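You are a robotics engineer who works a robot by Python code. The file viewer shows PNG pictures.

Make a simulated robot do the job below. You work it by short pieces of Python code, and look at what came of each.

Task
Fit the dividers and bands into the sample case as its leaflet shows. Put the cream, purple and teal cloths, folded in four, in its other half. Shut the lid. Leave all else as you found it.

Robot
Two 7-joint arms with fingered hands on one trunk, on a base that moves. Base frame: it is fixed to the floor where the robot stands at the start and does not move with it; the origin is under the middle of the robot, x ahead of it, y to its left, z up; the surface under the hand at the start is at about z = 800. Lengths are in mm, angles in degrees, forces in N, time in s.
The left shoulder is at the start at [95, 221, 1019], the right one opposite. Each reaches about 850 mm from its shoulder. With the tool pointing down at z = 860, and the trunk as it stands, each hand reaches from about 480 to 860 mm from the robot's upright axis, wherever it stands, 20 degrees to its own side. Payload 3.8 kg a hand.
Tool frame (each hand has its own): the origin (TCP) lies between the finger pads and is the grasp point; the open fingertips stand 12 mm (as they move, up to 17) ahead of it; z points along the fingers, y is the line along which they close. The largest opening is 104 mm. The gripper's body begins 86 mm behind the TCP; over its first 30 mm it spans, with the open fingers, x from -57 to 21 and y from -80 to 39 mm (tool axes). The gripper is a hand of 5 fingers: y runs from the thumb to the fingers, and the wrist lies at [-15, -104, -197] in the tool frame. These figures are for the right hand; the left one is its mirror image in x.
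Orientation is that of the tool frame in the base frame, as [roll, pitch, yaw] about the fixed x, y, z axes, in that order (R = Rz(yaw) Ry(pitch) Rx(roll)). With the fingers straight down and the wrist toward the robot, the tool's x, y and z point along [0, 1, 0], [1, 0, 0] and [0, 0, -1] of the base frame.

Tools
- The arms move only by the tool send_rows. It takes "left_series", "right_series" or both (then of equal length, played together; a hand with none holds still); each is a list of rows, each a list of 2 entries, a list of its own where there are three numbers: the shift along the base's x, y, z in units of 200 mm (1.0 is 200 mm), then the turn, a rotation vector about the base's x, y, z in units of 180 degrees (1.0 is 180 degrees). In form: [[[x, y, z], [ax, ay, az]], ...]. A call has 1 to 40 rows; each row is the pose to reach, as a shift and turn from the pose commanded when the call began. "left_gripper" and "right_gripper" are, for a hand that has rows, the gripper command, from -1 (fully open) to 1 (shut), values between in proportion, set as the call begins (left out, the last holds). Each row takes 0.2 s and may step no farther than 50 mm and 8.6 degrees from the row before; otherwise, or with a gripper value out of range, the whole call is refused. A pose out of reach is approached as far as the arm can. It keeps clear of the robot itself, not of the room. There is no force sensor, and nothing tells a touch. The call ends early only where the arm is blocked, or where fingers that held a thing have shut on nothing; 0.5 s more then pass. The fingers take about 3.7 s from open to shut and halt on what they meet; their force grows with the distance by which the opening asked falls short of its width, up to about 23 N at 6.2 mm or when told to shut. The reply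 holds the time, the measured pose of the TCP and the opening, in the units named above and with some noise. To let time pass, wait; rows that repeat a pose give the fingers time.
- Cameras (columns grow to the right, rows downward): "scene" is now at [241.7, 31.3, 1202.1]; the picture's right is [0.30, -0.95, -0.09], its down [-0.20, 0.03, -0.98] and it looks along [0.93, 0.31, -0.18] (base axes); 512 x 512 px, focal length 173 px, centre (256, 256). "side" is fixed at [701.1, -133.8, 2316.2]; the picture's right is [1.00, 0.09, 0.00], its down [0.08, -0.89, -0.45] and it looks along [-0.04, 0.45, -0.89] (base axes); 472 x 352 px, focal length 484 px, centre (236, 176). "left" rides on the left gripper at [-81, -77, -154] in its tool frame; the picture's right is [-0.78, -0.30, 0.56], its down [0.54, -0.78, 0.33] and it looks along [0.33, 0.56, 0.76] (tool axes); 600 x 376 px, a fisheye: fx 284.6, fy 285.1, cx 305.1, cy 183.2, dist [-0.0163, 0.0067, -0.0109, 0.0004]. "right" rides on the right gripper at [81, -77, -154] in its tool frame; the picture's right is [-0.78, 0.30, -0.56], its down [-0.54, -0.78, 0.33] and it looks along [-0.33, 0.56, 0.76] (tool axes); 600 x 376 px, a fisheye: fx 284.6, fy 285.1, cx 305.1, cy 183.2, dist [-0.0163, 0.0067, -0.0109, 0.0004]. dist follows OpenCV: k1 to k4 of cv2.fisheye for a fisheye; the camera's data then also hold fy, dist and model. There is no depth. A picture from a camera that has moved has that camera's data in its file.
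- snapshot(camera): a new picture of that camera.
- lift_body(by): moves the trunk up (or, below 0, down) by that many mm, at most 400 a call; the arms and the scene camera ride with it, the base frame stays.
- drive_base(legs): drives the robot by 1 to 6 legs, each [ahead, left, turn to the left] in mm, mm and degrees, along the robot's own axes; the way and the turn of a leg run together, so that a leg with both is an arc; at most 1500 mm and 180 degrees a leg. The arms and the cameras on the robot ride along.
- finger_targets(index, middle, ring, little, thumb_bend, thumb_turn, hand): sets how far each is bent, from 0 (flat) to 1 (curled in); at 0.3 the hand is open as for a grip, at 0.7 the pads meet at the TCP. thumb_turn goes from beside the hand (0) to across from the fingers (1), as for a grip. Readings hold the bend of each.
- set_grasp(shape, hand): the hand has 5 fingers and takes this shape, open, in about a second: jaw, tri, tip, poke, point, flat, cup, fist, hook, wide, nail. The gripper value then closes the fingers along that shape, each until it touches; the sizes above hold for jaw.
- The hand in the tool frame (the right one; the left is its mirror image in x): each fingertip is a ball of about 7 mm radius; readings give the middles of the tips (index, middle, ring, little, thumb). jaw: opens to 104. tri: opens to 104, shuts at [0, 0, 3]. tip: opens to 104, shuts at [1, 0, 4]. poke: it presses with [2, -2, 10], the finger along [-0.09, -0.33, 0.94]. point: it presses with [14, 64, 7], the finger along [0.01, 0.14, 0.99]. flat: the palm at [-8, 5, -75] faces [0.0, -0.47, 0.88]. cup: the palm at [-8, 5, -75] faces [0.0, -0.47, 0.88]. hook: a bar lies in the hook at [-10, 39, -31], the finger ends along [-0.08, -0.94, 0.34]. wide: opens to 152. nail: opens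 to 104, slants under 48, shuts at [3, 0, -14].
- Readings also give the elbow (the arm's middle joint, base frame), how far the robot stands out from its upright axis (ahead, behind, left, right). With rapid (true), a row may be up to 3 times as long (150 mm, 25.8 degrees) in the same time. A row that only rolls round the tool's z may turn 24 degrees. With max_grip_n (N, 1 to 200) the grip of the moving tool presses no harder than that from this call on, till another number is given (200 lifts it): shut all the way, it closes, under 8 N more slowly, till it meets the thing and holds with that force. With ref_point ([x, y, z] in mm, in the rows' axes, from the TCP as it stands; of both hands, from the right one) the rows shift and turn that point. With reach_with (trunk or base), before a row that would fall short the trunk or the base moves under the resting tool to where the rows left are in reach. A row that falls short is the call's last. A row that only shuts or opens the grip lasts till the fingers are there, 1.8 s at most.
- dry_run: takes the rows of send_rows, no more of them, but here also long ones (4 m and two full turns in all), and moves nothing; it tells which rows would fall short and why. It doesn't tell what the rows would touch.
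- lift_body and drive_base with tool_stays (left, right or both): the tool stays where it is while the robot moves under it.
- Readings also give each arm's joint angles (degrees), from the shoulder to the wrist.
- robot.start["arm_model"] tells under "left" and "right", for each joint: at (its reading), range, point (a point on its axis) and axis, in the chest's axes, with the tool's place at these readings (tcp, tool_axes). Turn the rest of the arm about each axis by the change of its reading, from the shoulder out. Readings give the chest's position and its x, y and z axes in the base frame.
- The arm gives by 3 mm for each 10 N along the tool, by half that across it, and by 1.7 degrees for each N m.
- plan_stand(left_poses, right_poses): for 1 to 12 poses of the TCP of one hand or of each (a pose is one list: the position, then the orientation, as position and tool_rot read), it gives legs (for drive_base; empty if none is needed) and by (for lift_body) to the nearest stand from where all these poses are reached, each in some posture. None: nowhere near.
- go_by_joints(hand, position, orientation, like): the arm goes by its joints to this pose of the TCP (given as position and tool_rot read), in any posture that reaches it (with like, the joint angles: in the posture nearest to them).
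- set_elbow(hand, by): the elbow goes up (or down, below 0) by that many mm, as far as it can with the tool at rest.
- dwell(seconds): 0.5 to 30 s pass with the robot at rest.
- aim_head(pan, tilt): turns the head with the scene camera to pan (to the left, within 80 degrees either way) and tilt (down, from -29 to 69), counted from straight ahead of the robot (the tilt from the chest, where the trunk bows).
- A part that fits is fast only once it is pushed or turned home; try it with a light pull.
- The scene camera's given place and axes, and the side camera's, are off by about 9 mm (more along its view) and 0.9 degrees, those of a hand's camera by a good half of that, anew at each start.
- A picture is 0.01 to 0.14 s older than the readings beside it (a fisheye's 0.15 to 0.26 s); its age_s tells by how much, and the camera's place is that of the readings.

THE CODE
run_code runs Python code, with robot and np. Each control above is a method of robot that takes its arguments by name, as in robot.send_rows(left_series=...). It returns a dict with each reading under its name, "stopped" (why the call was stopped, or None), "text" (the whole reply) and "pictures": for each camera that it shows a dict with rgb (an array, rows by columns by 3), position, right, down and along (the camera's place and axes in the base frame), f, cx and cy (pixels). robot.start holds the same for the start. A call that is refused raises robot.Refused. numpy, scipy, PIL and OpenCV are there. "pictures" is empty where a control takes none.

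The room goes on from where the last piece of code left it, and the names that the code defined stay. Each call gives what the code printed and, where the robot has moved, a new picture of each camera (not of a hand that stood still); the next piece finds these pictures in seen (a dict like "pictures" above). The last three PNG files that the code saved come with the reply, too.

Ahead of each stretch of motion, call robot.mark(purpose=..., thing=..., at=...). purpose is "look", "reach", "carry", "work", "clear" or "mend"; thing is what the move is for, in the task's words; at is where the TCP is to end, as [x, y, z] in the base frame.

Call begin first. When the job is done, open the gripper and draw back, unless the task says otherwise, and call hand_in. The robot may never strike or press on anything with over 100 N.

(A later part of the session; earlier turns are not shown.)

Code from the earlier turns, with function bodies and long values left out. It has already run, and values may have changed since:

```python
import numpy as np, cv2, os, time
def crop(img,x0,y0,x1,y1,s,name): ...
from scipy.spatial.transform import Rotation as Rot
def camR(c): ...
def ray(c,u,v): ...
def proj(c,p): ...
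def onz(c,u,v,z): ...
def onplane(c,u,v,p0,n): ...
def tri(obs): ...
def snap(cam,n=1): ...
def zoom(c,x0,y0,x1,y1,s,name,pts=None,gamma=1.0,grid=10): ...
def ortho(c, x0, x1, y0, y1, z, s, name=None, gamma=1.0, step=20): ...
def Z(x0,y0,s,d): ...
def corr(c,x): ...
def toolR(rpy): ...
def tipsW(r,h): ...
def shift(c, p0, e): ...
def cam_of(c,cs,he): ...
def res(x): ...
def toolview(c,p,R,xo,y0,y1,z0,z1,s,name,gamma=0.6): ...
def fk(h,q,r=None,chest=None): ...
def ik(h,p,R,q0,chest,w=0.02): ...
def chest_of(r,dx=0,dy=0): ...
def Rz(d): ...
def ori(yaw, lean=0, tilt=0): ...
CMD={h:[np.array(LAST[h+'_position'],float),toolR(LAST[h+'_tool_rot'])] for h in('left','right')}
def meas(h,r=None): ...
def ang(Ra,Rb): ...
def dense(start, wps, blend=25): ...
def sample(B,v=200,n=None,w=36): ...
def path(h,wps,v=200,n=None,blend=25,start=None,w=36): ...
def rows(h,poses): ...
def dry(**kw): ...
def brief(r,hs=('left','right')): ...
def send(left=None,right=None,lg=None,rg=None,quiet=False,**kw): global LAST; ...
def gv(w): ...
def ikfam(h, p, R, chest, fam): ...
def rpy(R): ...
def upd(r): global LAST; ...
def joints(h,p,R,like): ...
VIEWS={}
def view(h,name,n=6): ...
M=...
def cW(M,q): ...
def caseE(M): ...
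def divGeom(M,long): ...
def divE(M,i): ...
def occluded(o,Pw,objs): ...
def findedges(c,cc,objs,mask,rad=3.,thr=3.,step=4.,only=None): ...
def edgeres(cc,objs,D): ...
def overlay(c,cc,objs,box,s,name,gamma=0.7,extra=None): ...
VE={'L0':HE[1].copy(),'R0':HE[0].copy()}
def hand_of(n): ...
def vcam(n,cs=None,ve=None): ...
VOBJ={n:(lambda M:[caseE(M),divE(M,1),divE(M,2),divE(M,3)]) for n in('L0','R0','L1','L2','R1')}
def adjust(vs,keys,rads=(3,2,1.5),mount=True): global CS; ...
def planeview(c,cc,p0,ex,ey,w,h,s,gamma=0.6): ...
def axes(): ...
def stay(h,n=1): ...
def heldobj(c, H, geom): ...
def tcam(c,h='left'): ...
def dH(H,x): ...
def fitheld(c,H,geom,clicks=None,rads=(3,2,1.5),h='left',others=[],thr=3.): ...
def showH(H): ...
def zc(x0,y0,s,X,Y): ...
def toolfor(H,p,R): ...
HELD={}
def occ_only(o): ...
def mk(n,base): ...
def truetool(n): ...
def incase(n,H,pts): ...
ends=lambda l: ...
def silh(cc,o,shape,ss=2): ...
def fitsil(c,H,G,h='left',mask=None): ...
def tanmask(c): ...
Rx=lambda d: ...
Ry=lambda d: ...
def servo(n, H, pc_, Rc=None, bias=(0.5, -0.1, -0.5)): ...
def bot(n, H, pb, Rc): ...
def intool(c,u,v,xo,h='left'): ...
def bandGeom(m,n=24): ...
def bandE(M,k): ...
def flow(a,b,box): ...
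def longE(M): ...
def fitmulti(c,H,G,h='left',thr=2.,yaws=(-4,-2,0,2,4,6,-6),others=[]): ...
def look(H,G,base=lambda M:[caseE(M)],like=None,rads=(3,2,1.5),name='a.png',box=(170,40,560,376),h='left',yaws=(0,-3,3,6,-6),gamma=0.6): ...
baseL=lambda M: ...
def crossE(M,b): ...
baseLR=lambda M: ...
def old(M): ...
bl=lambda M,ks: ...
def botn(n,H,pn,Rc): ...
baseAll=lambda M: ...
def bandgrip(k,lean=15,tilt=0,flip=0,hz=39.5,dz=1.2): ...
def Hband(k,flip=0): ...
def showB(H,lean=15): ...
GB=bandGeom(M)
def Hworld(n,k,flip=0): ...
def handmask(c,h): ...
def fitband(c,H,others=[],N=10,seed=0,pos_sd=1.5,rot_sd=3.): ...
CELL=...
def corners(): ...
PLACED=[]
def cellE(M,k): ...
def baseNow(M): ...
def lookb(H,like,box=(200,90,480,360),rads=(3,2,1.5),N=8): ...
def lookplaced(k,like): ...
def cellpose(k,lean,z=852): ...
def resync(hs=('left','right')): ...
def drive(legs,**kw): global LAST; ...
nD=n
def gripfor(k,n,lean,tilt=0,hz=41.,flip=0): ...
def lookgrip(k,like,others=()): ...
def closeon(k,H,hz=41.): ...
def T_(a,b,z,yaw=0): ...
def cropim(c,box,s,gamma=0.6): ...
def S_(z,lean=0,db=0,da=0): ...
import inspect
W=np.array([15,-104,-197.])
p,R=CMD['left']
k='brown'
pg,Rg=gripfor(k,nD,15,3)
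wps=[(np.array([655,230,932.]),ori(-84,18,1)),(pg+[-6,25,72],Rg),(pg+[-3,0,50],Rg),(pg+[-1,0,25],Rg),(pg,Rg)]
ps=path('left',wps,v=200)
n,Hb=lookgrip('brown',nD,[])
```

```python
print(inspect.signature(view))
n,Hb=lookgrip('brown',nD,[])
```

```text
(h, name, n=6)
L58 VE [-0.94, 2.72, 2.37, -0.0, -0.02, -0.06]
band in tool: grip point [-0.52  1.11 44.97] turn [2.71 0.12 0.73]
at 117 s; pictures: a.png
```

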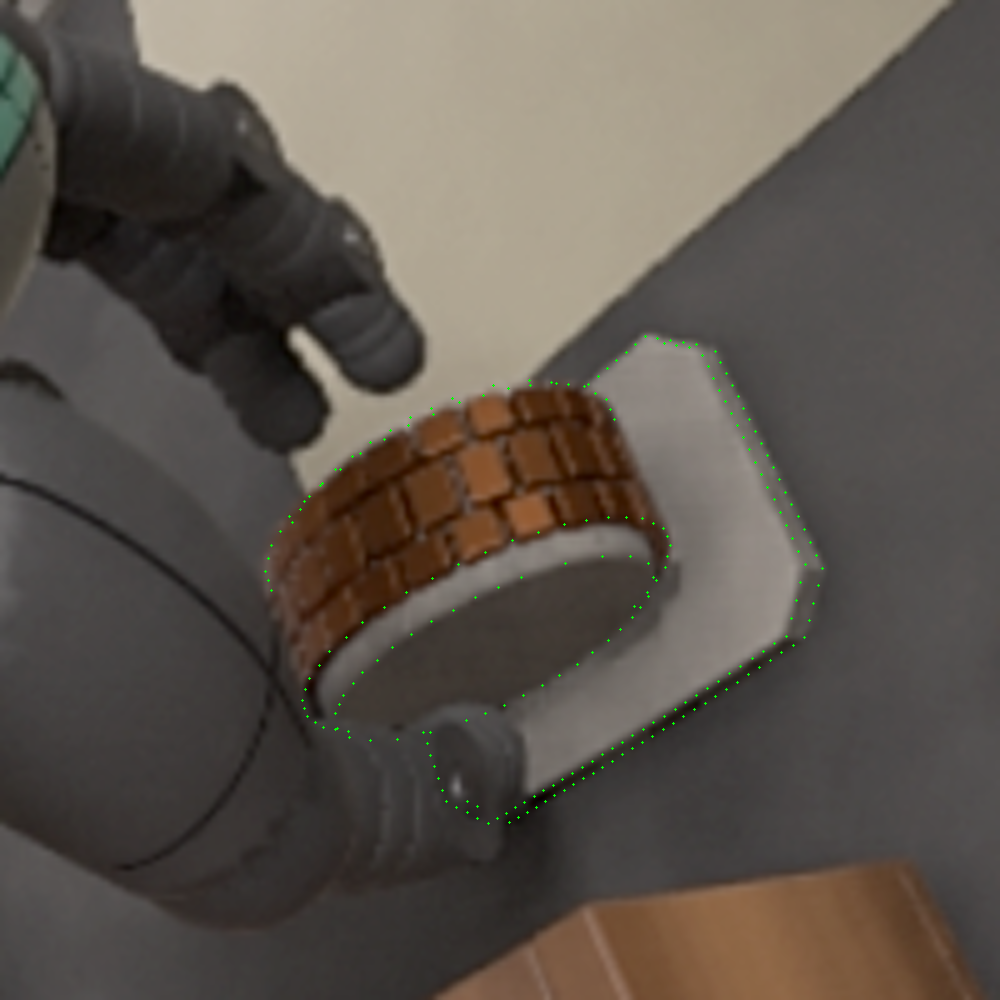

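```python
Hb,r=closeon('brown',Hb,hz=42.8); print(r['left_grip_width'])
n,H2=lookgrip('brown',nD,[])
```

```text
t 119.0 stopped None
left [632.4 -38.  847.5] err [ 1.2 -0.5 -0.9] [ 0.2 -0.1  0.1] grip 25.2 tri q [111.5, 54.5, -92.3, 104.7, 109.9, -51.4, -49.1] elbow [360.1, 308.1, 1033.1]
[[-9.3, 17.9, 4.0], [9.2, 18.8, 3.3], [25.1, -7.1, -57.6], [36.0, -7.8, -64.4], [0.1, -20.2, 3.1]] [0.61, 0.61, 0.97, 0.97, 0.6, 1.0]
25.2
L59 VE [-1.17, 1.94, 0.35, 0.08, 0.0, 0.29]
band in tool: grip point [-0.11 -0.47 40.56] turn [2.62 0.11 0.39]
at 119 s; pictures: scene, left, side, a.png
```

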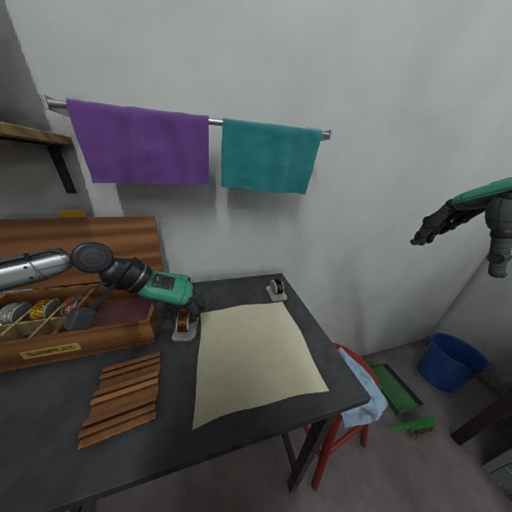

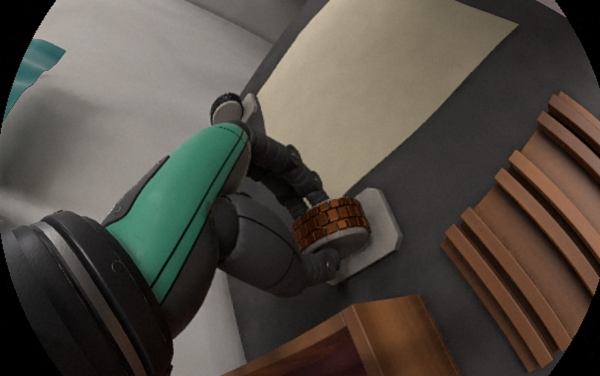

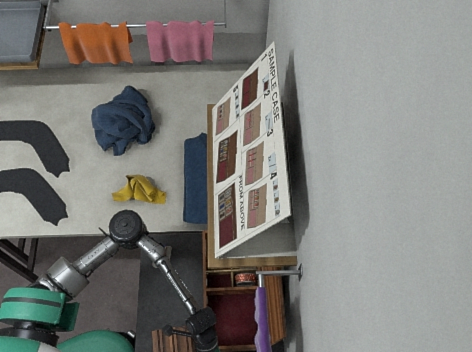

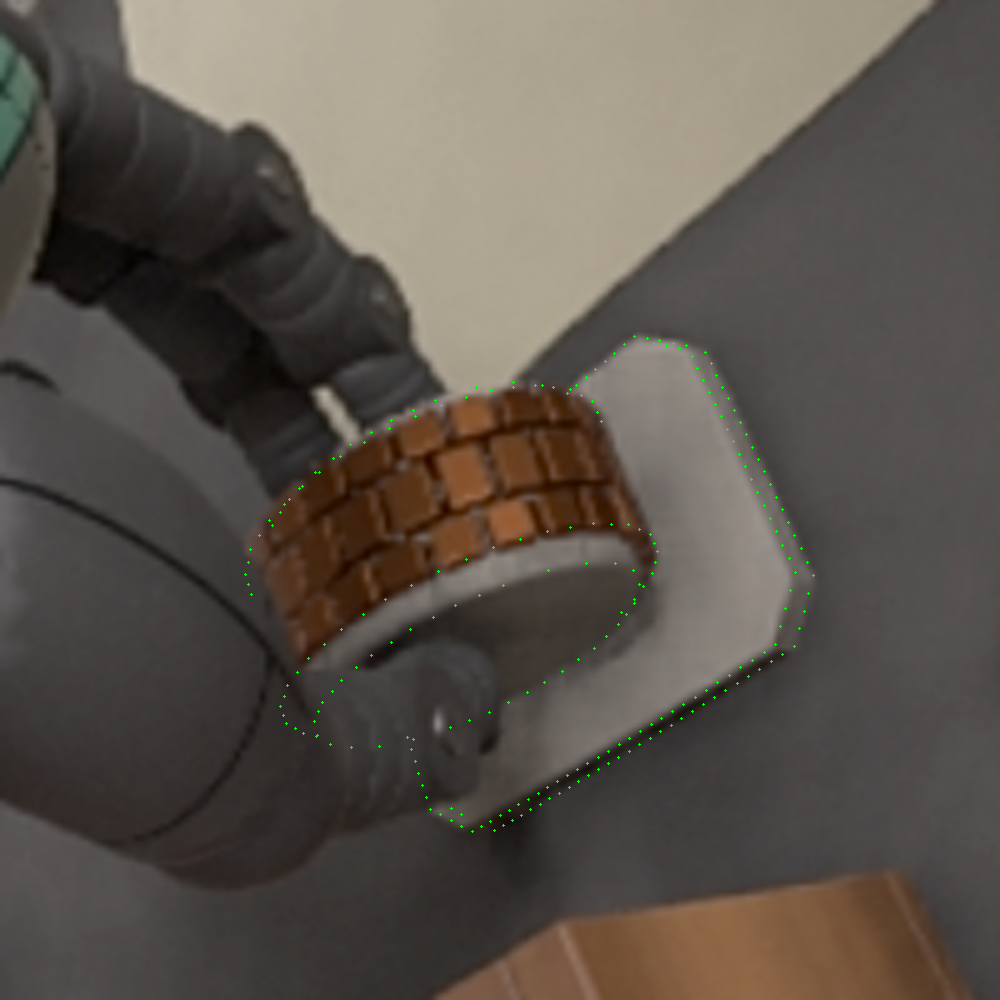

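```python
Hb=H2
a0,b0=CELL['brown']
p,R=CMD['left']
pt,Rt=toolfor(Hb,cW(M,(a0+1.5,b0+2,880)),Rz(M['cth']))
pt=pt-np.array([-0.3,1.3,-2.0])
wps=[(p+[0,0,30],R),(p+[-1,3,70],R),(p+[-4,40,93],R),(pt+[0,-45,12],Rt),(pt+[0,-5,8],Rt),(pt,Rt)]
ps=path('left',wps,v=170,blend=18)
for q,Rq in ps: print(q,q+Rq@W, q+Rq@Hb[1])
print(dry(left=ps))
robot.mark(purpose='carry',thing='brown band',at=list(pt-[0,0,55]))
r=send(left=ps)
n,Hb=lookb(Hb,[-0.5,2,-1.6,-.2,.4,0],rads=(4,3,2,1.5))
```

```text
[631.2 -37.5 860.5] [ 592.    75.2 1049.1] [632.1 -36.9 816.7]
[631.  -36.9 884.6] [ 591.8   75.9 1073.2] [631.9 -36.3 840.8]
[630.2 -32.2 914.1] [ 590.9   80.6 1102.7] [631.  -31.6 870.3]
[628.3 -10.  933.6] [ 589.   102.8 1122.2] [629.1  -9.4 889.8]
[626.5  18.8 941.1] [ 586.2  131.1 1129.8] [627.4  19.5 897.3]
[625.1  48.9 940.5] [ 582.8  160.4 1129.3] [625.9  49.6 896.7]
[623.7  79.  939.9] [ 579.5  189.6 1128.8] [624.5  79.7 896.1]
[622.3 109.  939.3] [ 576.2  218.8 1128.2] [623.1 109.9 895.6]
[620.9 139.1 938.7] [ 573.   247.9 1127.7] [621.7 140.  895. ]
[619.4 169.2 938.1] [ 569.7  277.  1127.2] [620.3 170.1 894.4]
[618.6 199.3 936.5] [ 567.8  306.5 1125.6] [619.5 200.2 892.7]
[618.6 223.  932.7] [ 567.8  330.2 1121.9] [619.5 224.  889. ]
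[618.6 232.1 925.8] [ 567.8  339.3 1114.9] [619.5 233.  882. ]
every row is in reach
left fingertips at the last pose, as now bent (base frame): [[614.0, 212.0, 920.0], [631.0, 214.0, 926.0], [627.0, 242.0, 988.0], [636.0, 245.0, 996.0], [618.0, 251.0, 922.0]]
t 122.1 stopped None
left [620.2 231.5 925.2] err [ 1.6 -0.6 -0.6] [-0.2 -0.1 -0.1] grip 23.2 tri q [116.2, 78.9, -85.2, 88.9, 125.5, -78.1, -76.9] elbow [250.0, 368.1, 1036.9]
scores [2453, 2433, 2359, 2357, 2330, 2330, 2322, 2177]
band in tool: grip point [ 0.44  0.11 39.15] turn [ 3.29  0.57 -0.7 ]
L60 VE [-0.49  1.52 -0.91  0.    0.45  0.15] base middle [-39.46  24.68 881.94] turn [ 0.56  0.77 -1.06]
 left edge b [50.52 51.64] right edge b [-2.28 -1.17] ends a [ -2.09 -76.83] z [881.78 882.6  881.27 882.1  881.43 882.45]
at 122 s; pictures: scene, left, side, a.png
```

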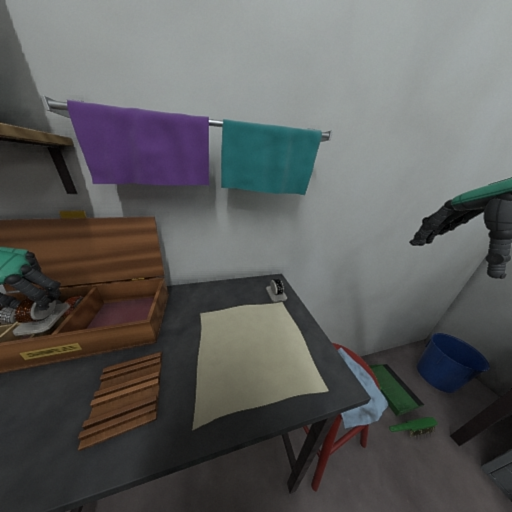

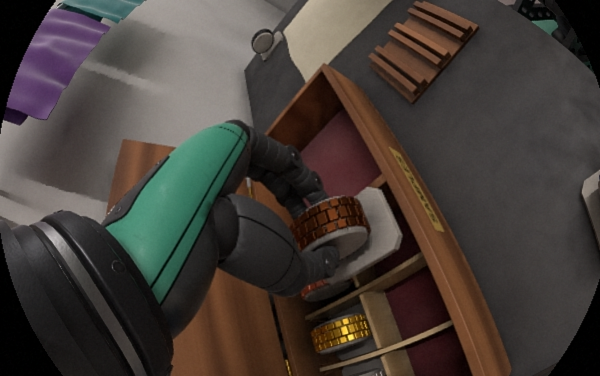

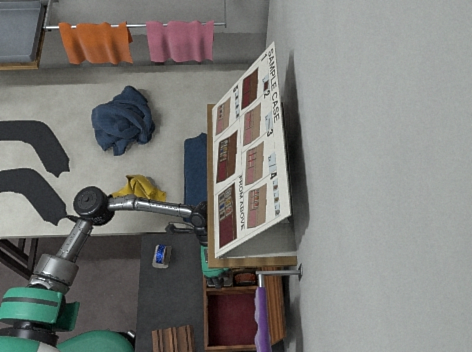

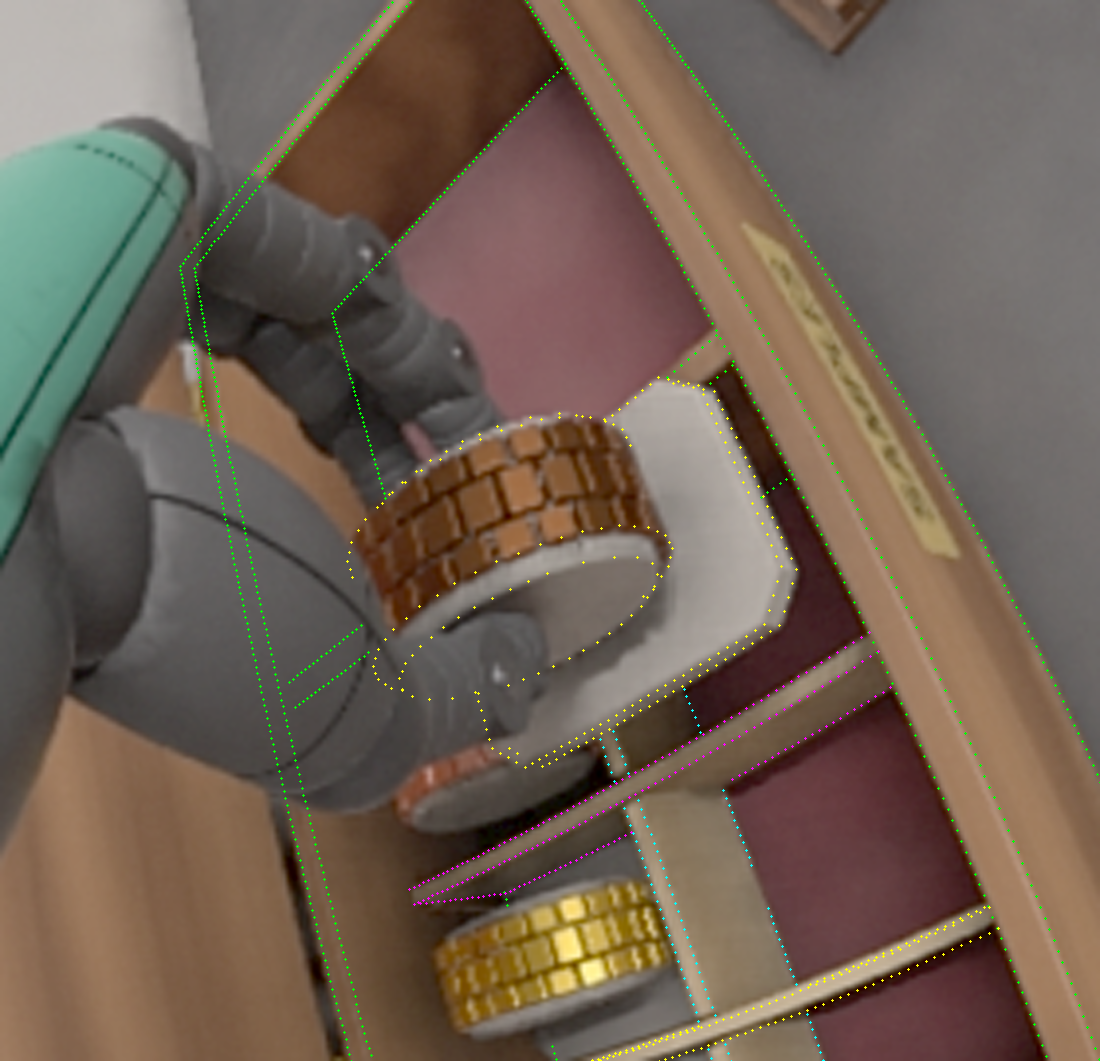

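```python
c=VIEWS[n]
GB0=GB
p_,R_=truetool(n); T=c['tR']@R_.T
oth=[(o[0][:0],o[1],T@o[2],c['tp']+T@(o[3]-p_)) for o in baseAll(M)]
import io,contextlib
for dr,dw in [(0,0),(-1,0),(-1.5,-1),(-1,-2),(-2,-2),(-1.5,-3)]:
    M2=dict(M); M2['ra']+=dr; M2['rb']+=dr; M2['rw']+=dw; GB=bandGeom(M2)
    H=fitband(c,Hb,others=oth,N=3); print(dr,dw,incase(n,H,[(0,0,0)])[0],end=' '); showB(H)
GB=GB0
```

```text
scores [2420, 2419, 2361]
0 0 [-39.4  24.6 882. ] band in tool: grip point [ 0.49  0.15 39.11] turn [ 3.25  0.46 -0.93]
scores [2524, 2517, 2517]
-1 0 [-39.3  24.5 882.4] band in tool: grip point [ 1.35 -0.2  38.69] turn [ 2.63 -1.03 -1.05]
scores [2384, 2369, 2349]
-1.5 -1 [-39.2  24.5 882.2] band in tool: grip point [ 1.53 -0.06 38.81] turn [ 2.73 -1.46 -0.79]
scores [2395, 2390, 2342]
-1 -2 [-39.3  24.6 882.5] band in tool: grip point [ 1.59 -0.09 38.59] turn [ 2.83 -1.38 -0.86]
scores [2413, 2389, 2163]
-2 -2 [-39.4  24.6 882.2] band in tool: grip point [ 1.05  0.1  38.86] turn [ 3.17 -0.46 -0.95]
scores [2314, 2292, 2133]
-1.5 -3 [-39.4  24.6 882.4] band in tool: grip point [ 1.24  0.02 38.69] turn [ 3.05 -0.67 -1.08]
at 122 s; pictures: none, as the robot has not moved
```

```python
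M2=dict(M); M2['ra']-=1; M2['rb']-=1; GBbrown=bandGeom(M2); GB=GBbrown
Hb=fitband(c,Hb,others=oth,N=6); showB(Hb); HELD[n]=(Hb,GB)
BI=(1.3,-.6,-.4)
ps=path('left',[S_(872,0,1.5,1.3),S_(862,0,1.0,0.8),S_(849,0,0.2,0.2)],v=70,blend=3)
r=send(left=ps)
n,Hb=lookb(Hb,n)
```

```text
scores [2526, 2524, 2524, 2517, 2517, 2512]
band in tool: grip point [ 1.36 -0.21 38.66] turn [ 2.64 -1.02 -1.04]
t 123.5 stopped None
left [619.7 230.5 891.4] err [ 1.7 -0.4 -0.8] [ 0.1 -0.1 -0.2] grip 23.2 tri q [112.5, 80.1, -86.2, 90.9, 124.9, -73.8, -77.6] elbow [244.9, 369.9, 1030.1]
scores [2183, 1871, 1853, 1841, 1822, 1780, 1770, 1443]
band in tool: grip point [ 2.4  -1.48 37.94] turn [ 5.02 -3.63  0.16]
L61 VE [-0.55  1.53 -0.13  0.03  0.48  0.11] base middle [-39.91  26.64 850.14] turn [ 2.52 -2.66  0.99]
 left edge b [53.51 52.52] right edge b [ 0.75 -0.23] ends a [ -2.57 -77.24] z [852.71 849.88 850.41 847.58 851.89 848.4 ]
at 124 s; pictures: scene, left, side, a.png
```

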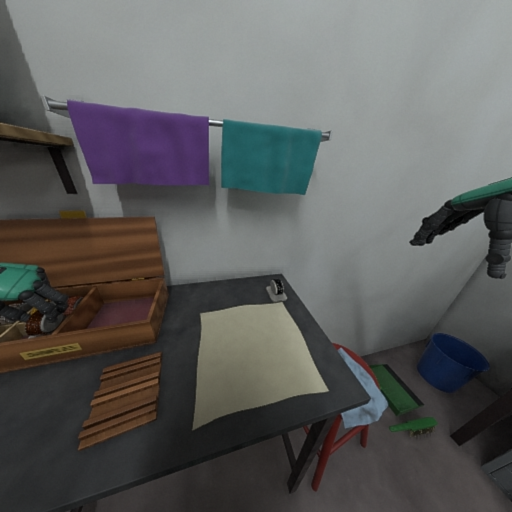

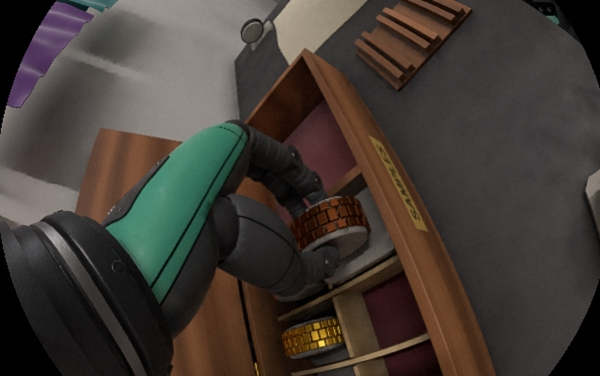

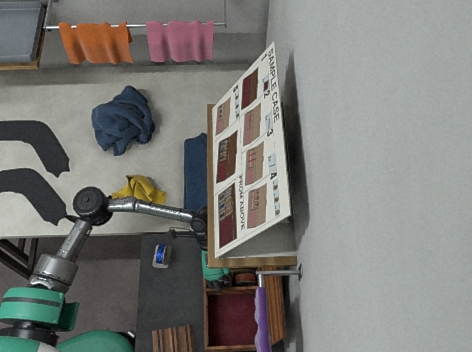

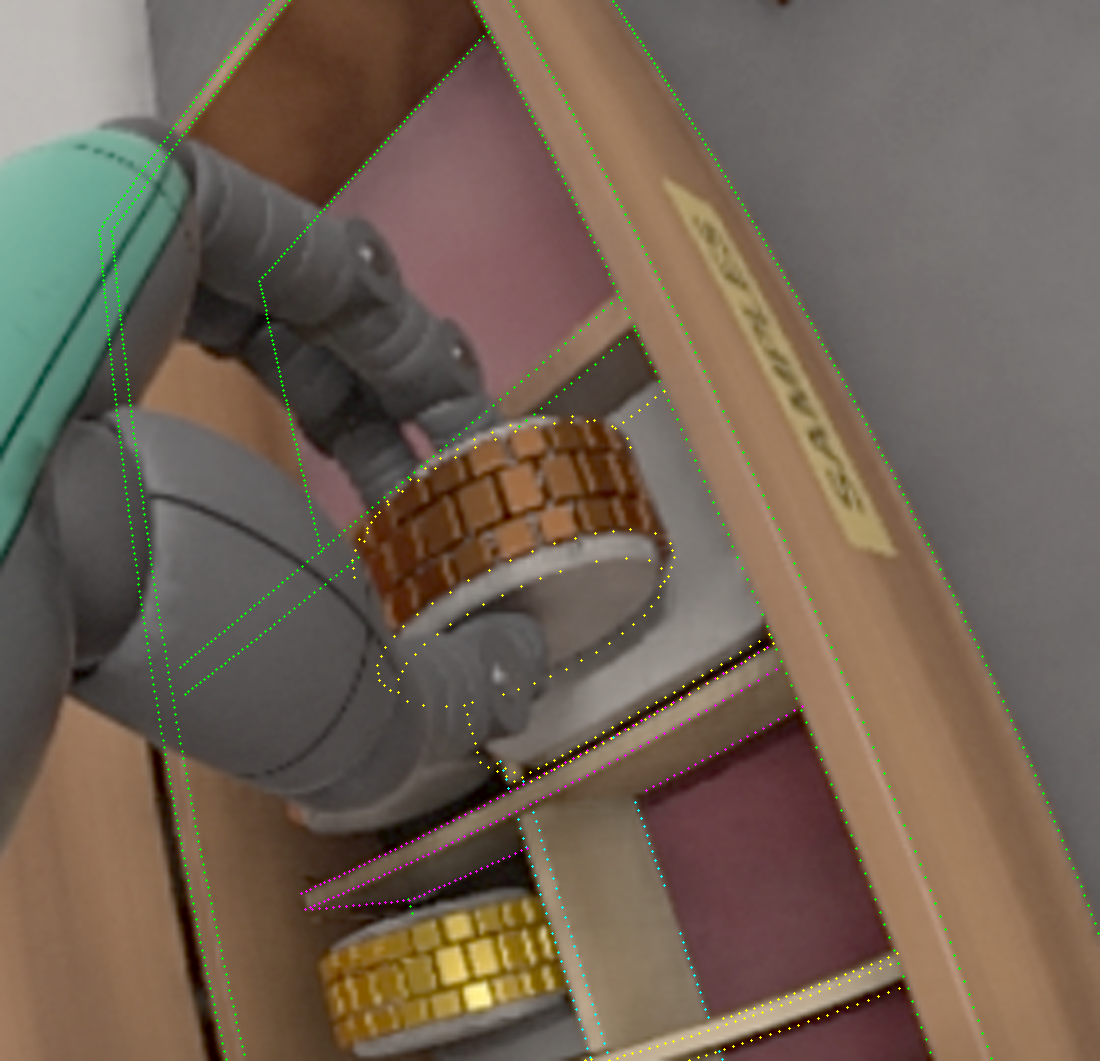

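```python
def showH(n,H,box=(200,90,480,360)):
    HELD[n]=(H,GB); objs=VOBJ[n](M); objs[-1]=(GB[0],GB[1])+objs[-1][2:]
    overlay(VIEWS[n],vcam(n),objs,box,1100/(box[2]-box[0]),'a.png',gamma=0.55)
    C=incase(n,H,corners()); ctr=incase(n,H,[(0,0,0)])[0]; p,R=truetool(n); Rb=Rz(M['cth']).T@R@H[0]
    with np.printoptions(precision=2): print(n,'VE',VE[n],'base middle',ctr,'turn',np.degrees(Rot.from_matrix(Rb).as_rotvec())); print(' left edge b',C[:2,1],'right edge b',C[2:4,1],'ends a',C[4:,0],'z',C[:,2])
Hb=HELD['L60'][0]; showH(n,Hb)
```

```text
L61 VE [-0.55  1.53 -0.13  0.03  0.48  0.11] base middle [-40.53  23.8  849.39] turn [ 0.11 -0.09 -0.25]
 left edge b [50.08 50.34] right edge b [-2.74 -2.47] ends a [ -3.15 -77.91] z [849.48 849.39 849.38 849.29 849.44 849.33]
at 124 s; pictures: a.png
```

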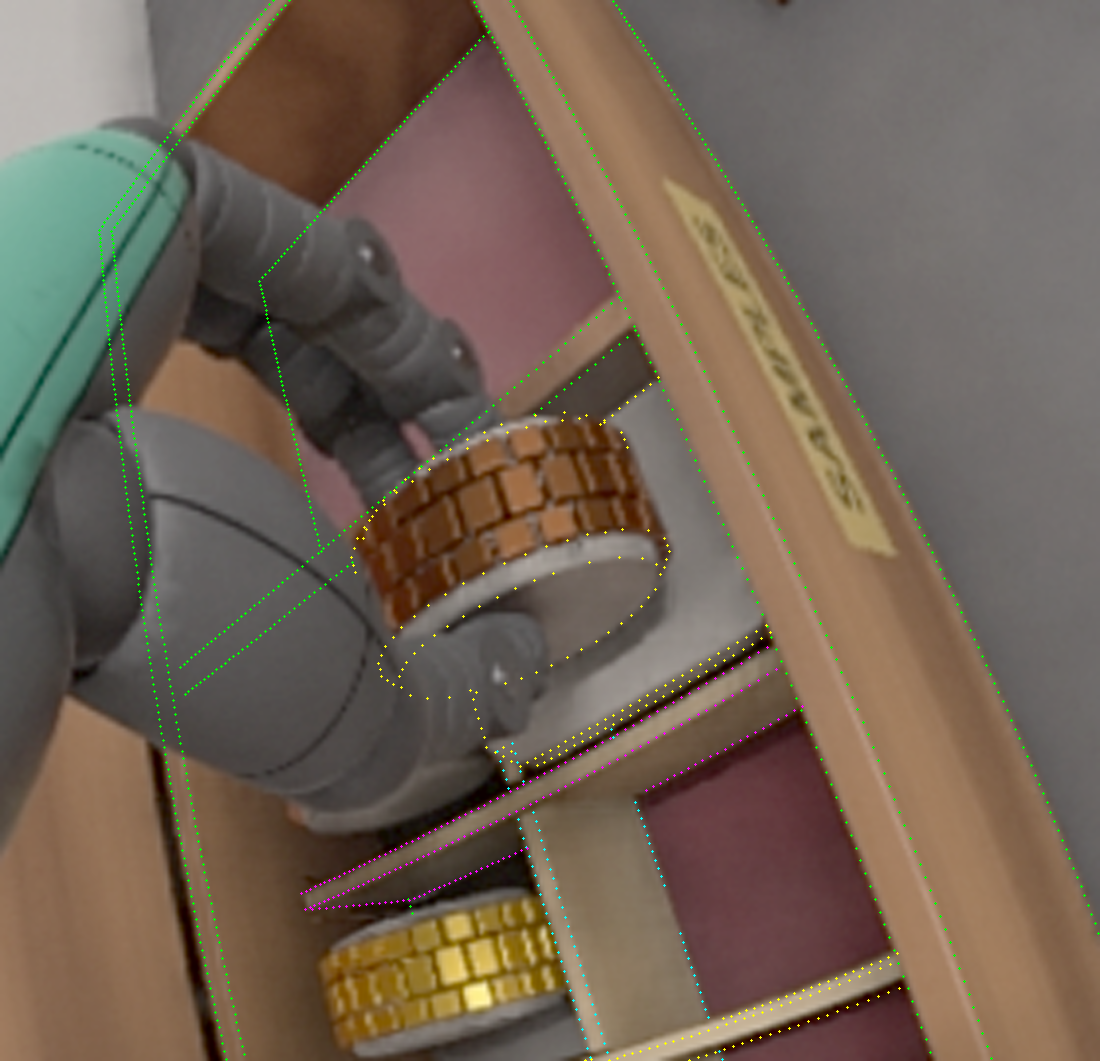

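```python
VE[n][2]=-1.0; BI=(1.6,-.5,-.6)
ps=[S_(843,0.5,-0.2,-0.2),S_(837,4,0,-0.2),S_(831,7,0.2,-0.2),S_(825.5,9,0.3,-0.2)]
r=send(left=ps)
n,H2=lookb(Hb,n,N=1); showH(n,Hb); print(r['left_bend'],r['left_fingertips'])
```

```text
t 124.7 stopped None
left [617.7 236.7 867.9] err [ 1.3 -0.7 -0.7] [-0.  -0.  -0.1] grip 23.2 tri q [106.9, 82.5, -86.9, 87.8, 136.0, -70.1, -87.1] elbow [234.1, 372.9, 1022.0]
scores [719]
band in tool: grip point [ 0.18  0.05 40.27] turn [ 3.29  0.42 -0.72]
L62 VE [-0.9   2.35  0.13  0.09  0.43 -0.07] base middle [-41.78  24.4  824.97] turn [-8.31  1.38  0.01]
 left edge b [50.48 50.58] right edge b [-1.78 -1.68] ends a [ -4.41 -79.15] z [820.43 821.89 828.06 829.52 824.07 825.87]
L62 VE [-0.9   2.35  0.13  0.09  0.43 -0.07] base middle [-41.94  24.47 826.57] turn [-8.95 -0.08 -0.17]
 left edge b [50.47 50.64] right edge b [-1.7  -1.53] ends a [ -4.56 -79.32] z [822.51 822.41 830.73 830.63 826.63 826.51]
[0.61, 0.61, 1.0, 1.0, 0.61, 1.0] [[-9.3, 17.9, 4.0], [9.1, 19.0, 3.4], [25.8, -4.6, -66.2], [37.4, -7.0, -70.2], [0.1, -20.2, 3.1]]
at 125 s; pictures: scene, left, side, a.png
```

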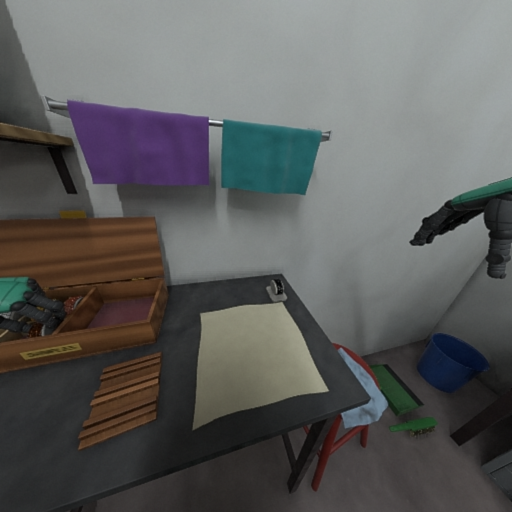

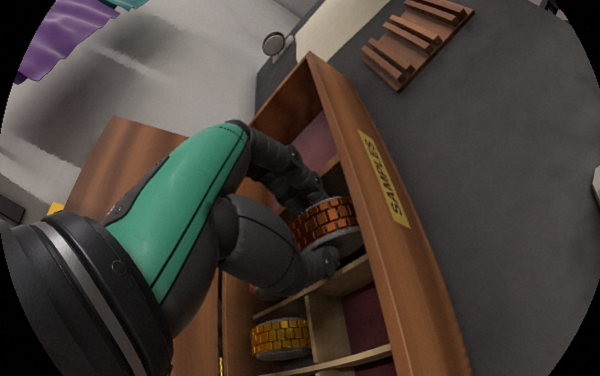

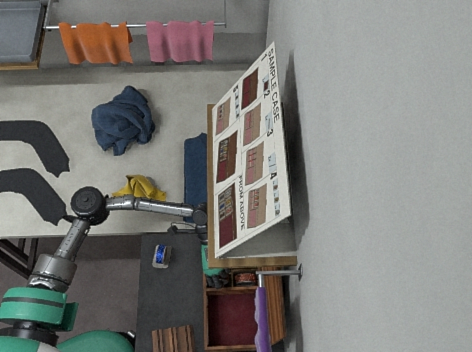

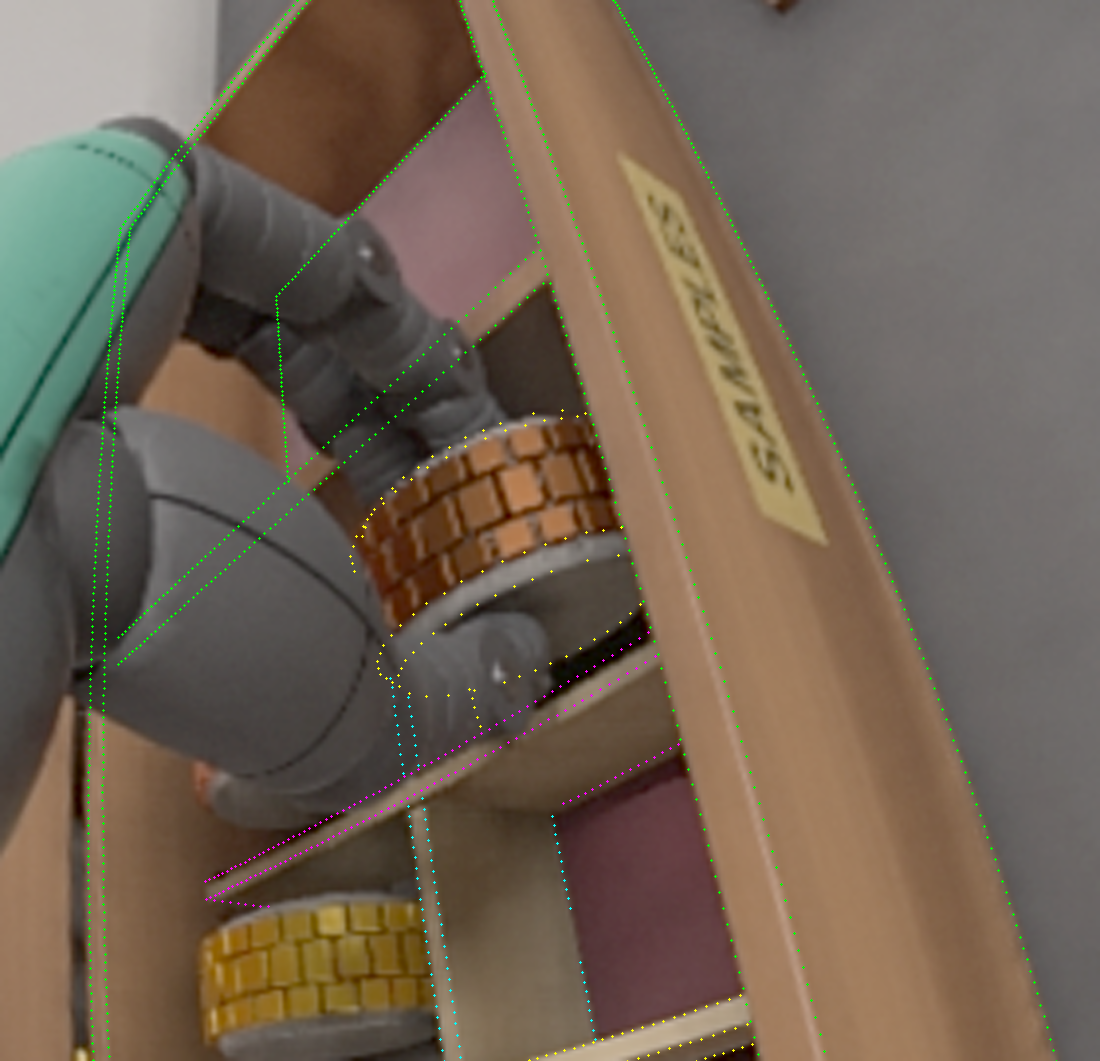

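```python
p,R=CMD['left']
robot.mark(purpose='clear',thing='brown band',at=list(p+[0,4,65]))
r=upd(robot.finger_targets(thumb_bend=0.55,hand='left')); print(r['left_bend'],r['left_fingertips'])
r=send(left=path('left',[(p+[0,1.5,8],R),(p+[0,3,25],R),(p+[0,2,65],R)],v=110))
GB=GB0
lookplaced('brown','L60')
```

```text
[0.61, 0.61, 1.0, 1.0, 0.57, 1.0] [[-9.0, 18.9, 3.4], [9.1, 19.0, 3.4], [25.8, -4.6, -66.2], [35.4, -6.1, -70.1], [0.9, -27.6, 3.4]]
t 127.2 stopped None
left [617.4 238.3 932.9] err [ 1.  -1.1 -0.7] [ 0.1 -0.1 -0. ] grip 32.2 fingers q [111.3, 80.9, -81.3, 85.7, 133.7, -77.6, -80.0] elbow [241.1, 371.1, 1031.1]
{}
[[-1.18  1.11 -3.2  -0.01 -0.35 -0.21]
 [-6.13  3.26  2.44 -0.13 -0.13 -0.69]]
L63 [-0.5   1.93 -4.44 -0.    0.4   0.11] 675 med 0.2
at 127 s; pictures: scene, left, side, a.png
```

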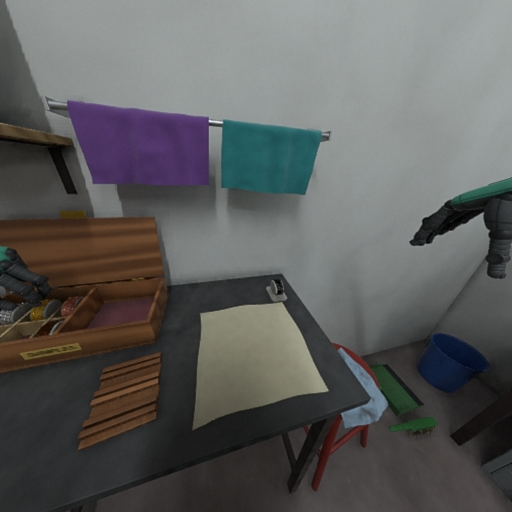

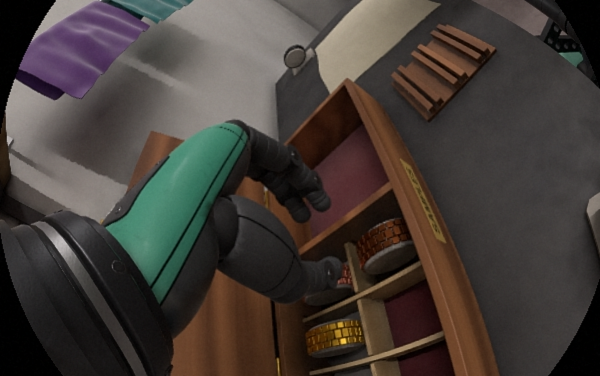

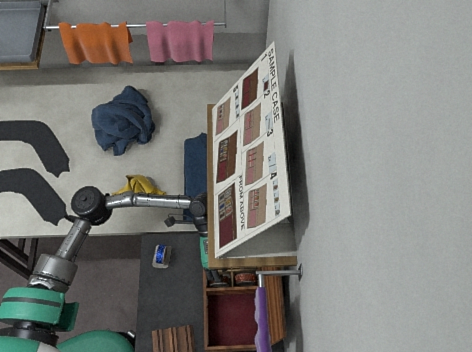

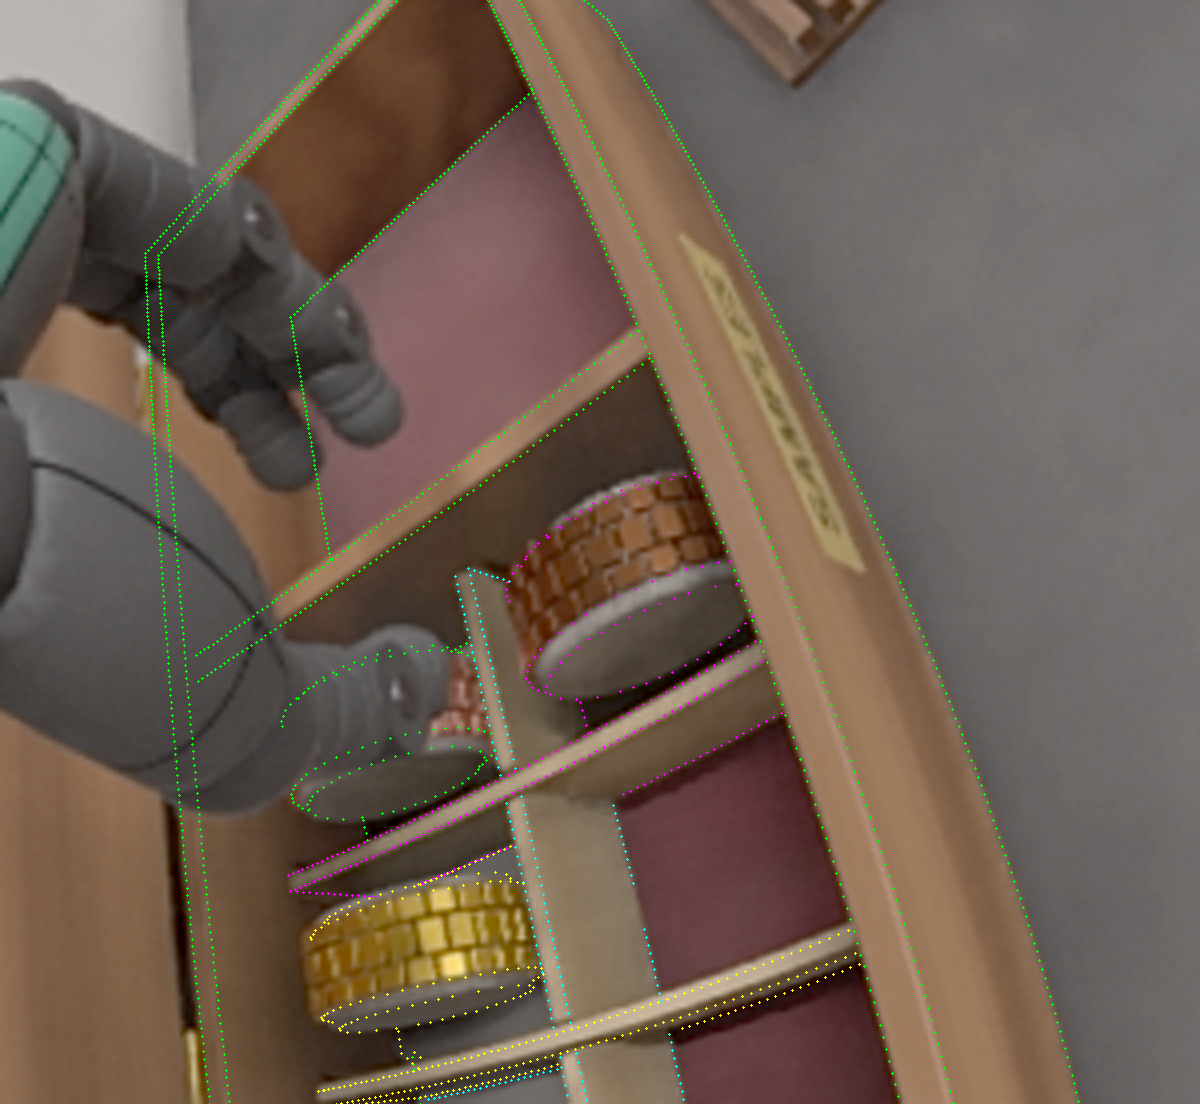

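```python
PLACED.append('brown')
k='black'
pg,Rg=gripfor(k,nD,18,-4)
zt=Rg[:,2]
wps=[(np.array([630,30,925.]),ori(-83,17,4)),(np.array([690,-200,905.]),ori(-83,18,-2)),(pg-zt*52+[-10,5,0],Rg),(pg-zt*30,Rg),(pg-zt*6,Rg),(pg,Rg)]
ps=path('left',wps,v=240)
ps=ps[:-1]+[(pg-zt*5,Rg),(pg,Rg)] if np.linalg.norm(ps[-2][0]-pg)>14 else ps
for q,Rq in ps: print(q,q+Rq@W)
print(dry(left=ps))
```

```text
[617.6 221.3 932.8] [ 562.8  354.1 1103.8]
[619.9 185.3 931.3] [ 565.2  314.2 1105.2]
[622.9 140.2 929.5] [ 568.1  264.2 1106.9]
[625.8  95.1 927.7] [ 571.   214.1 1108.4]
[628.8  50.  925.8] [ 573.8  163.9 1109.8]
[636.4   5.6 922.9] [ 580.9  115.  1109.4]
[647.7 -38.  919.1] [ 591.4   67.5 1107.6]
[659.1 -81.6 915.3] [ 602.    19.9 1105.8]
[ 670.5 -125.2  911.5] [ 612.6  -27.7 1103.8]
[ 681.9 -168.8  907.7] [ 623.2  -75.4 1101.8]
[ 693.7 -212.3  904.4] [ 634.7 -122.5 1100.1]
[ 706.6 -255.6  902.2] [ 647.8 -168.7 1099.2]
[ 722.2 -296.9  895.9] [ 663.5 -212.6 1094.2]
[ 740.8 -304.7  867.6] [ 682.2 -220.9 1066. ]
[ 744.9 -303.5  855.2] [ 686.3 -219.6 1053.7]
[ 746.4 -303.   850.5] [ 687.8 -219.1 1048.9]
every row is in reach
left fingertips at the last pose, as now bent (base frame): [[743.0, -323.0, 842.0], [760.0, -321.0, 848.0], [751.0, -303.0, 921.0], [760.0, -301.0, 928.0], [746.0, -277.0, 849.0]]
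at 127 s; pictures: scene, side
```

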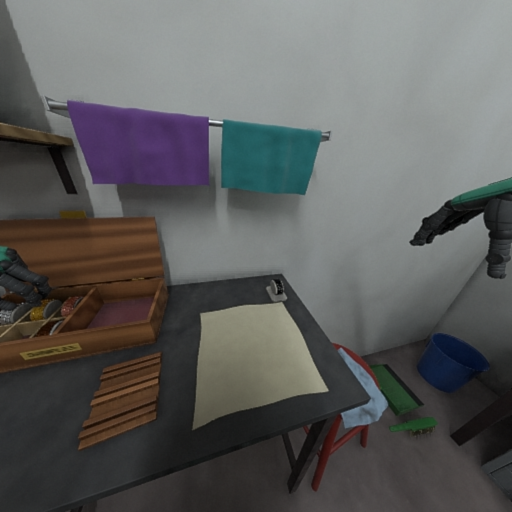

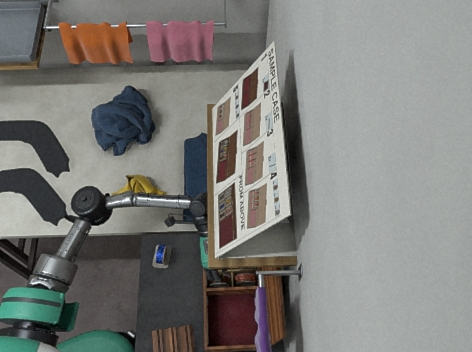

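```python
robot.mark(purpose='reach',thing='black band',at=list(pg))
r=send(left=ps,lg=gv(52),max_grip_n=10)
n,Hb=lookgrip('black',nD,[])
```

```text
t 131.0 stopped None
left [ 747.6 -303.9  849.5] err [ 1.2 -0.9 -1. ] [ 0.2  0.  -0.1] grip 52.2 tri q [111.7, -11.1, -93.7, 36.5, 103.9, -54.6, -43.8] elbow [445.9, 1.9, 1041.0]
L64 VE [-3.66, 2.57, -0.23, 0.26, -0.07, -0.11]
band in tool: grip point [-2.98  1.42 42.09] turn [-4.27  3.11 -0.96]
at 131 s; pictures: scene, left, side, a.png
```

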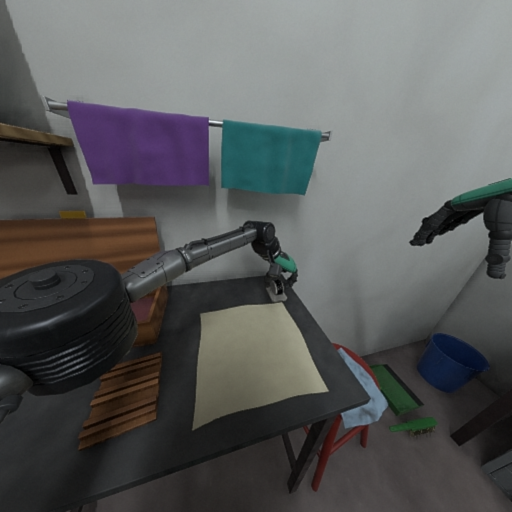

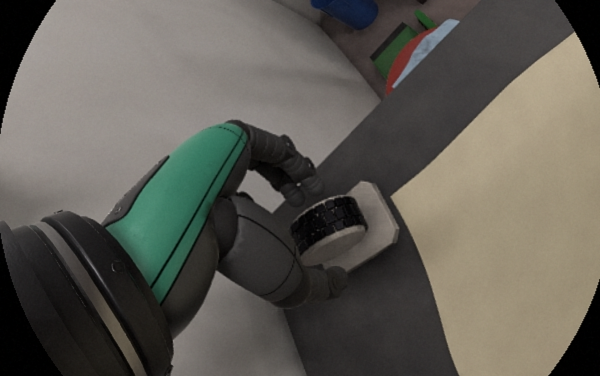

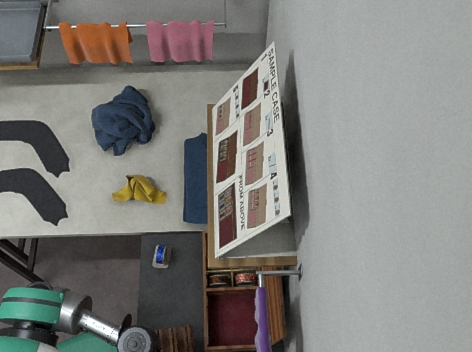

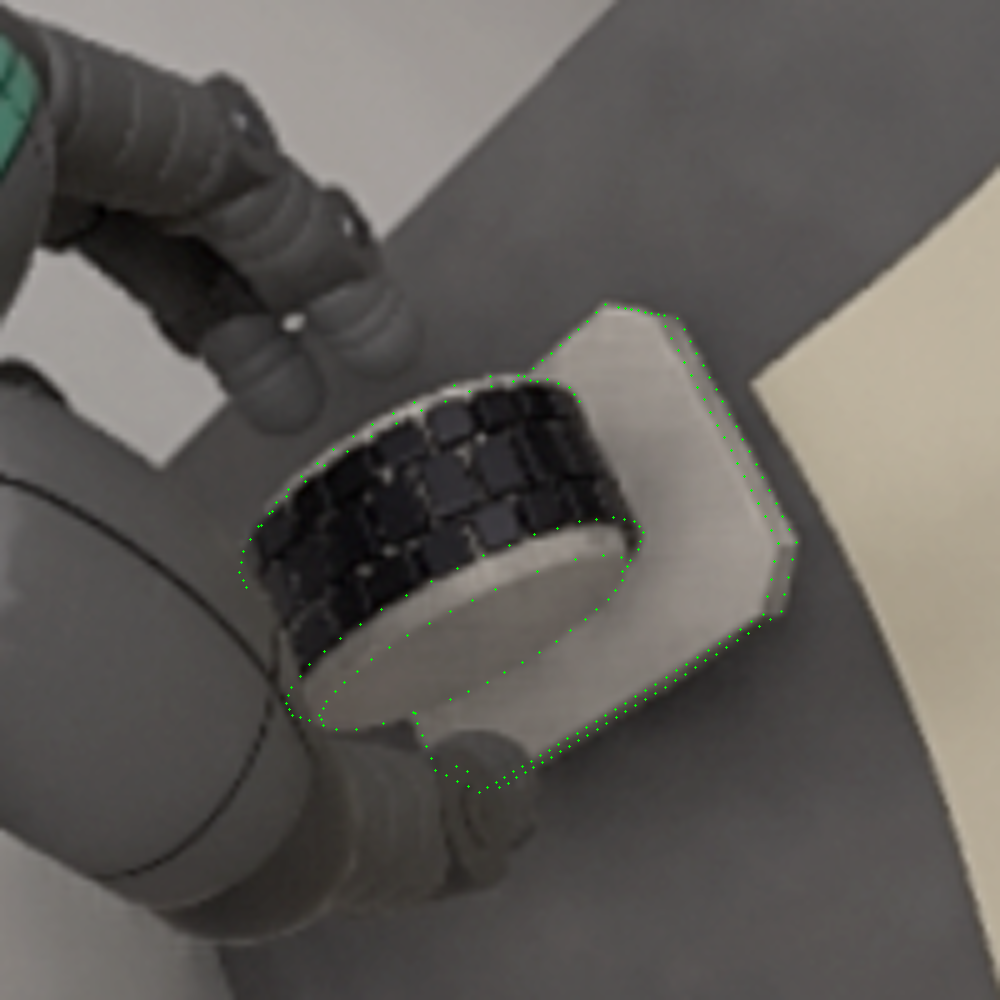

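```python
Hb,r=closeon('black',Hb,hz=41.3); print(r['left_grip_width'])
GB=GBbrown
a0,b0=CELL['black']
p,R=CMD['left']
pt,Rt=toolfor(Hb,cW(M,(a0+1.5,b0-2,880)),Rz(M['cth']))
pt=pt-np.array([-0.3,1.5,-2.0])
wps=[(p+[-2,0,14],R),(p+[-25,25,42],R),(np.array([670,-120,918.]),R),(np.array([630,30,939.]),Rt),(pt+[2,-50,13],Rt),(pt+[0,-5,9],Rt),(pt,Rt)]
ps=path('left',wps,v=220,blend=20)
for q,Rq in ps: print(q,q+Rq@W, q+Rq@Hb[1])
print(dry(left=ps))
```

```text
t 132.7 stopped None
left [ 750.7 -305.   849.3] err [ 1.1 -0.7 -0.4] [ 0.2  0.  -0.1] grip 23.8 tri q [111.3, -12.5, -93.2, 33.8, 104.2, -55.1, -45.3] elbow [444.0, -5.0, 1040.1]
[[-9.1, 17.0, 4.5], [9.4, 18.4, 3.7], [25.0, -6.2, -57.4], [36.2, -7.9, -62.8], [-0.5, -21.7, 3.1]] [0.62, 0.62, 0.96, 0.97, 0.6, 1.0]
23.8
[ 745.  -301.1  864.3] [ 686.4 -217.2 1062.8] [ 745.9 -300.3  819.9]
[ 729.1 -283.1  885.8] [ 670.5 -199.2 1084.2] [ 729.9 -282.3  841.4]
[ 713.8 -247.8  896.9] [ 655.2 -163.9 1095.3] [ 714.6 -247.   852.5]
[ 700.8 -210.   903.2] [ 642.2 -126.1 1101.6] [ 701.7 -209.1  858.8]
[ 687.8 -172.1  909.4] [ 629.2  -88.2 1107.8] [ 688.7 -171.3  865. ]
[ 674.9 -134.2  915.6] [ 616.3  -50.3 1114.1] [ 675.7 -133.4  871.3]
[663.5 -95.7 921.4] [ 604.7  -12.3 1119.9] [664.4 -94.9 877. ]
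[653.2 -57.  926.8] [ 593.9   25.9 1125.5] [654.  -56.  882.4]
[642.8 -18.2 932.3] [ 583.2   64.  1131.1] [643.7 -17.1 887.9]
[632.7  20.7 937.5] [ 572.7  102.2 1136.5] [633.6  21.9 893.1]
[627.1  60.8 939. ] [ 567.   142.1 1138.1] [628.   61.9 894.7]
[623.4 101.1 939.1] [ 563.2  182.5 1138.1] [624.2 102.3 894.7]
[619.6 141.5 939.2] [ 559.5  222.8 1138.2] [620.5 142.6 894.8]
[615.8 181.8 939.2] [ 555.7  263.1 1138.3] [616.7 183.  894.8]
[612.1 222.1 939.3] [ 552.   303.5 1138.3] [612.9 223.3 894.9]
[608.3 262.5 939.3] [ 548.2  343.8 1138.4] [609.2 263.7 894.9]
[604.9 302.8 938.7] [ 544.8  384.2 1137.7] [605.8 304.  894.3]
[603.4 334.9 934.7] [ 543.3  416.3 1133.8] [604.3 336.1 890.4]
[603.1 347.5 926.4] [ 542.9  428.8 1125.4] [603.9 348.7 882. ]
every row is in reach
left fingertips at the last pose, as now bent (base frame): [[599.0, 329.0, 918.0], [616.0, 331.0, 924.0], [610.0, 350.0, 988.0], [618.0, 352.0, 998.0], [602.0, 369.0, 925.0]]
at 133 s; pictures: scene, left, side
```

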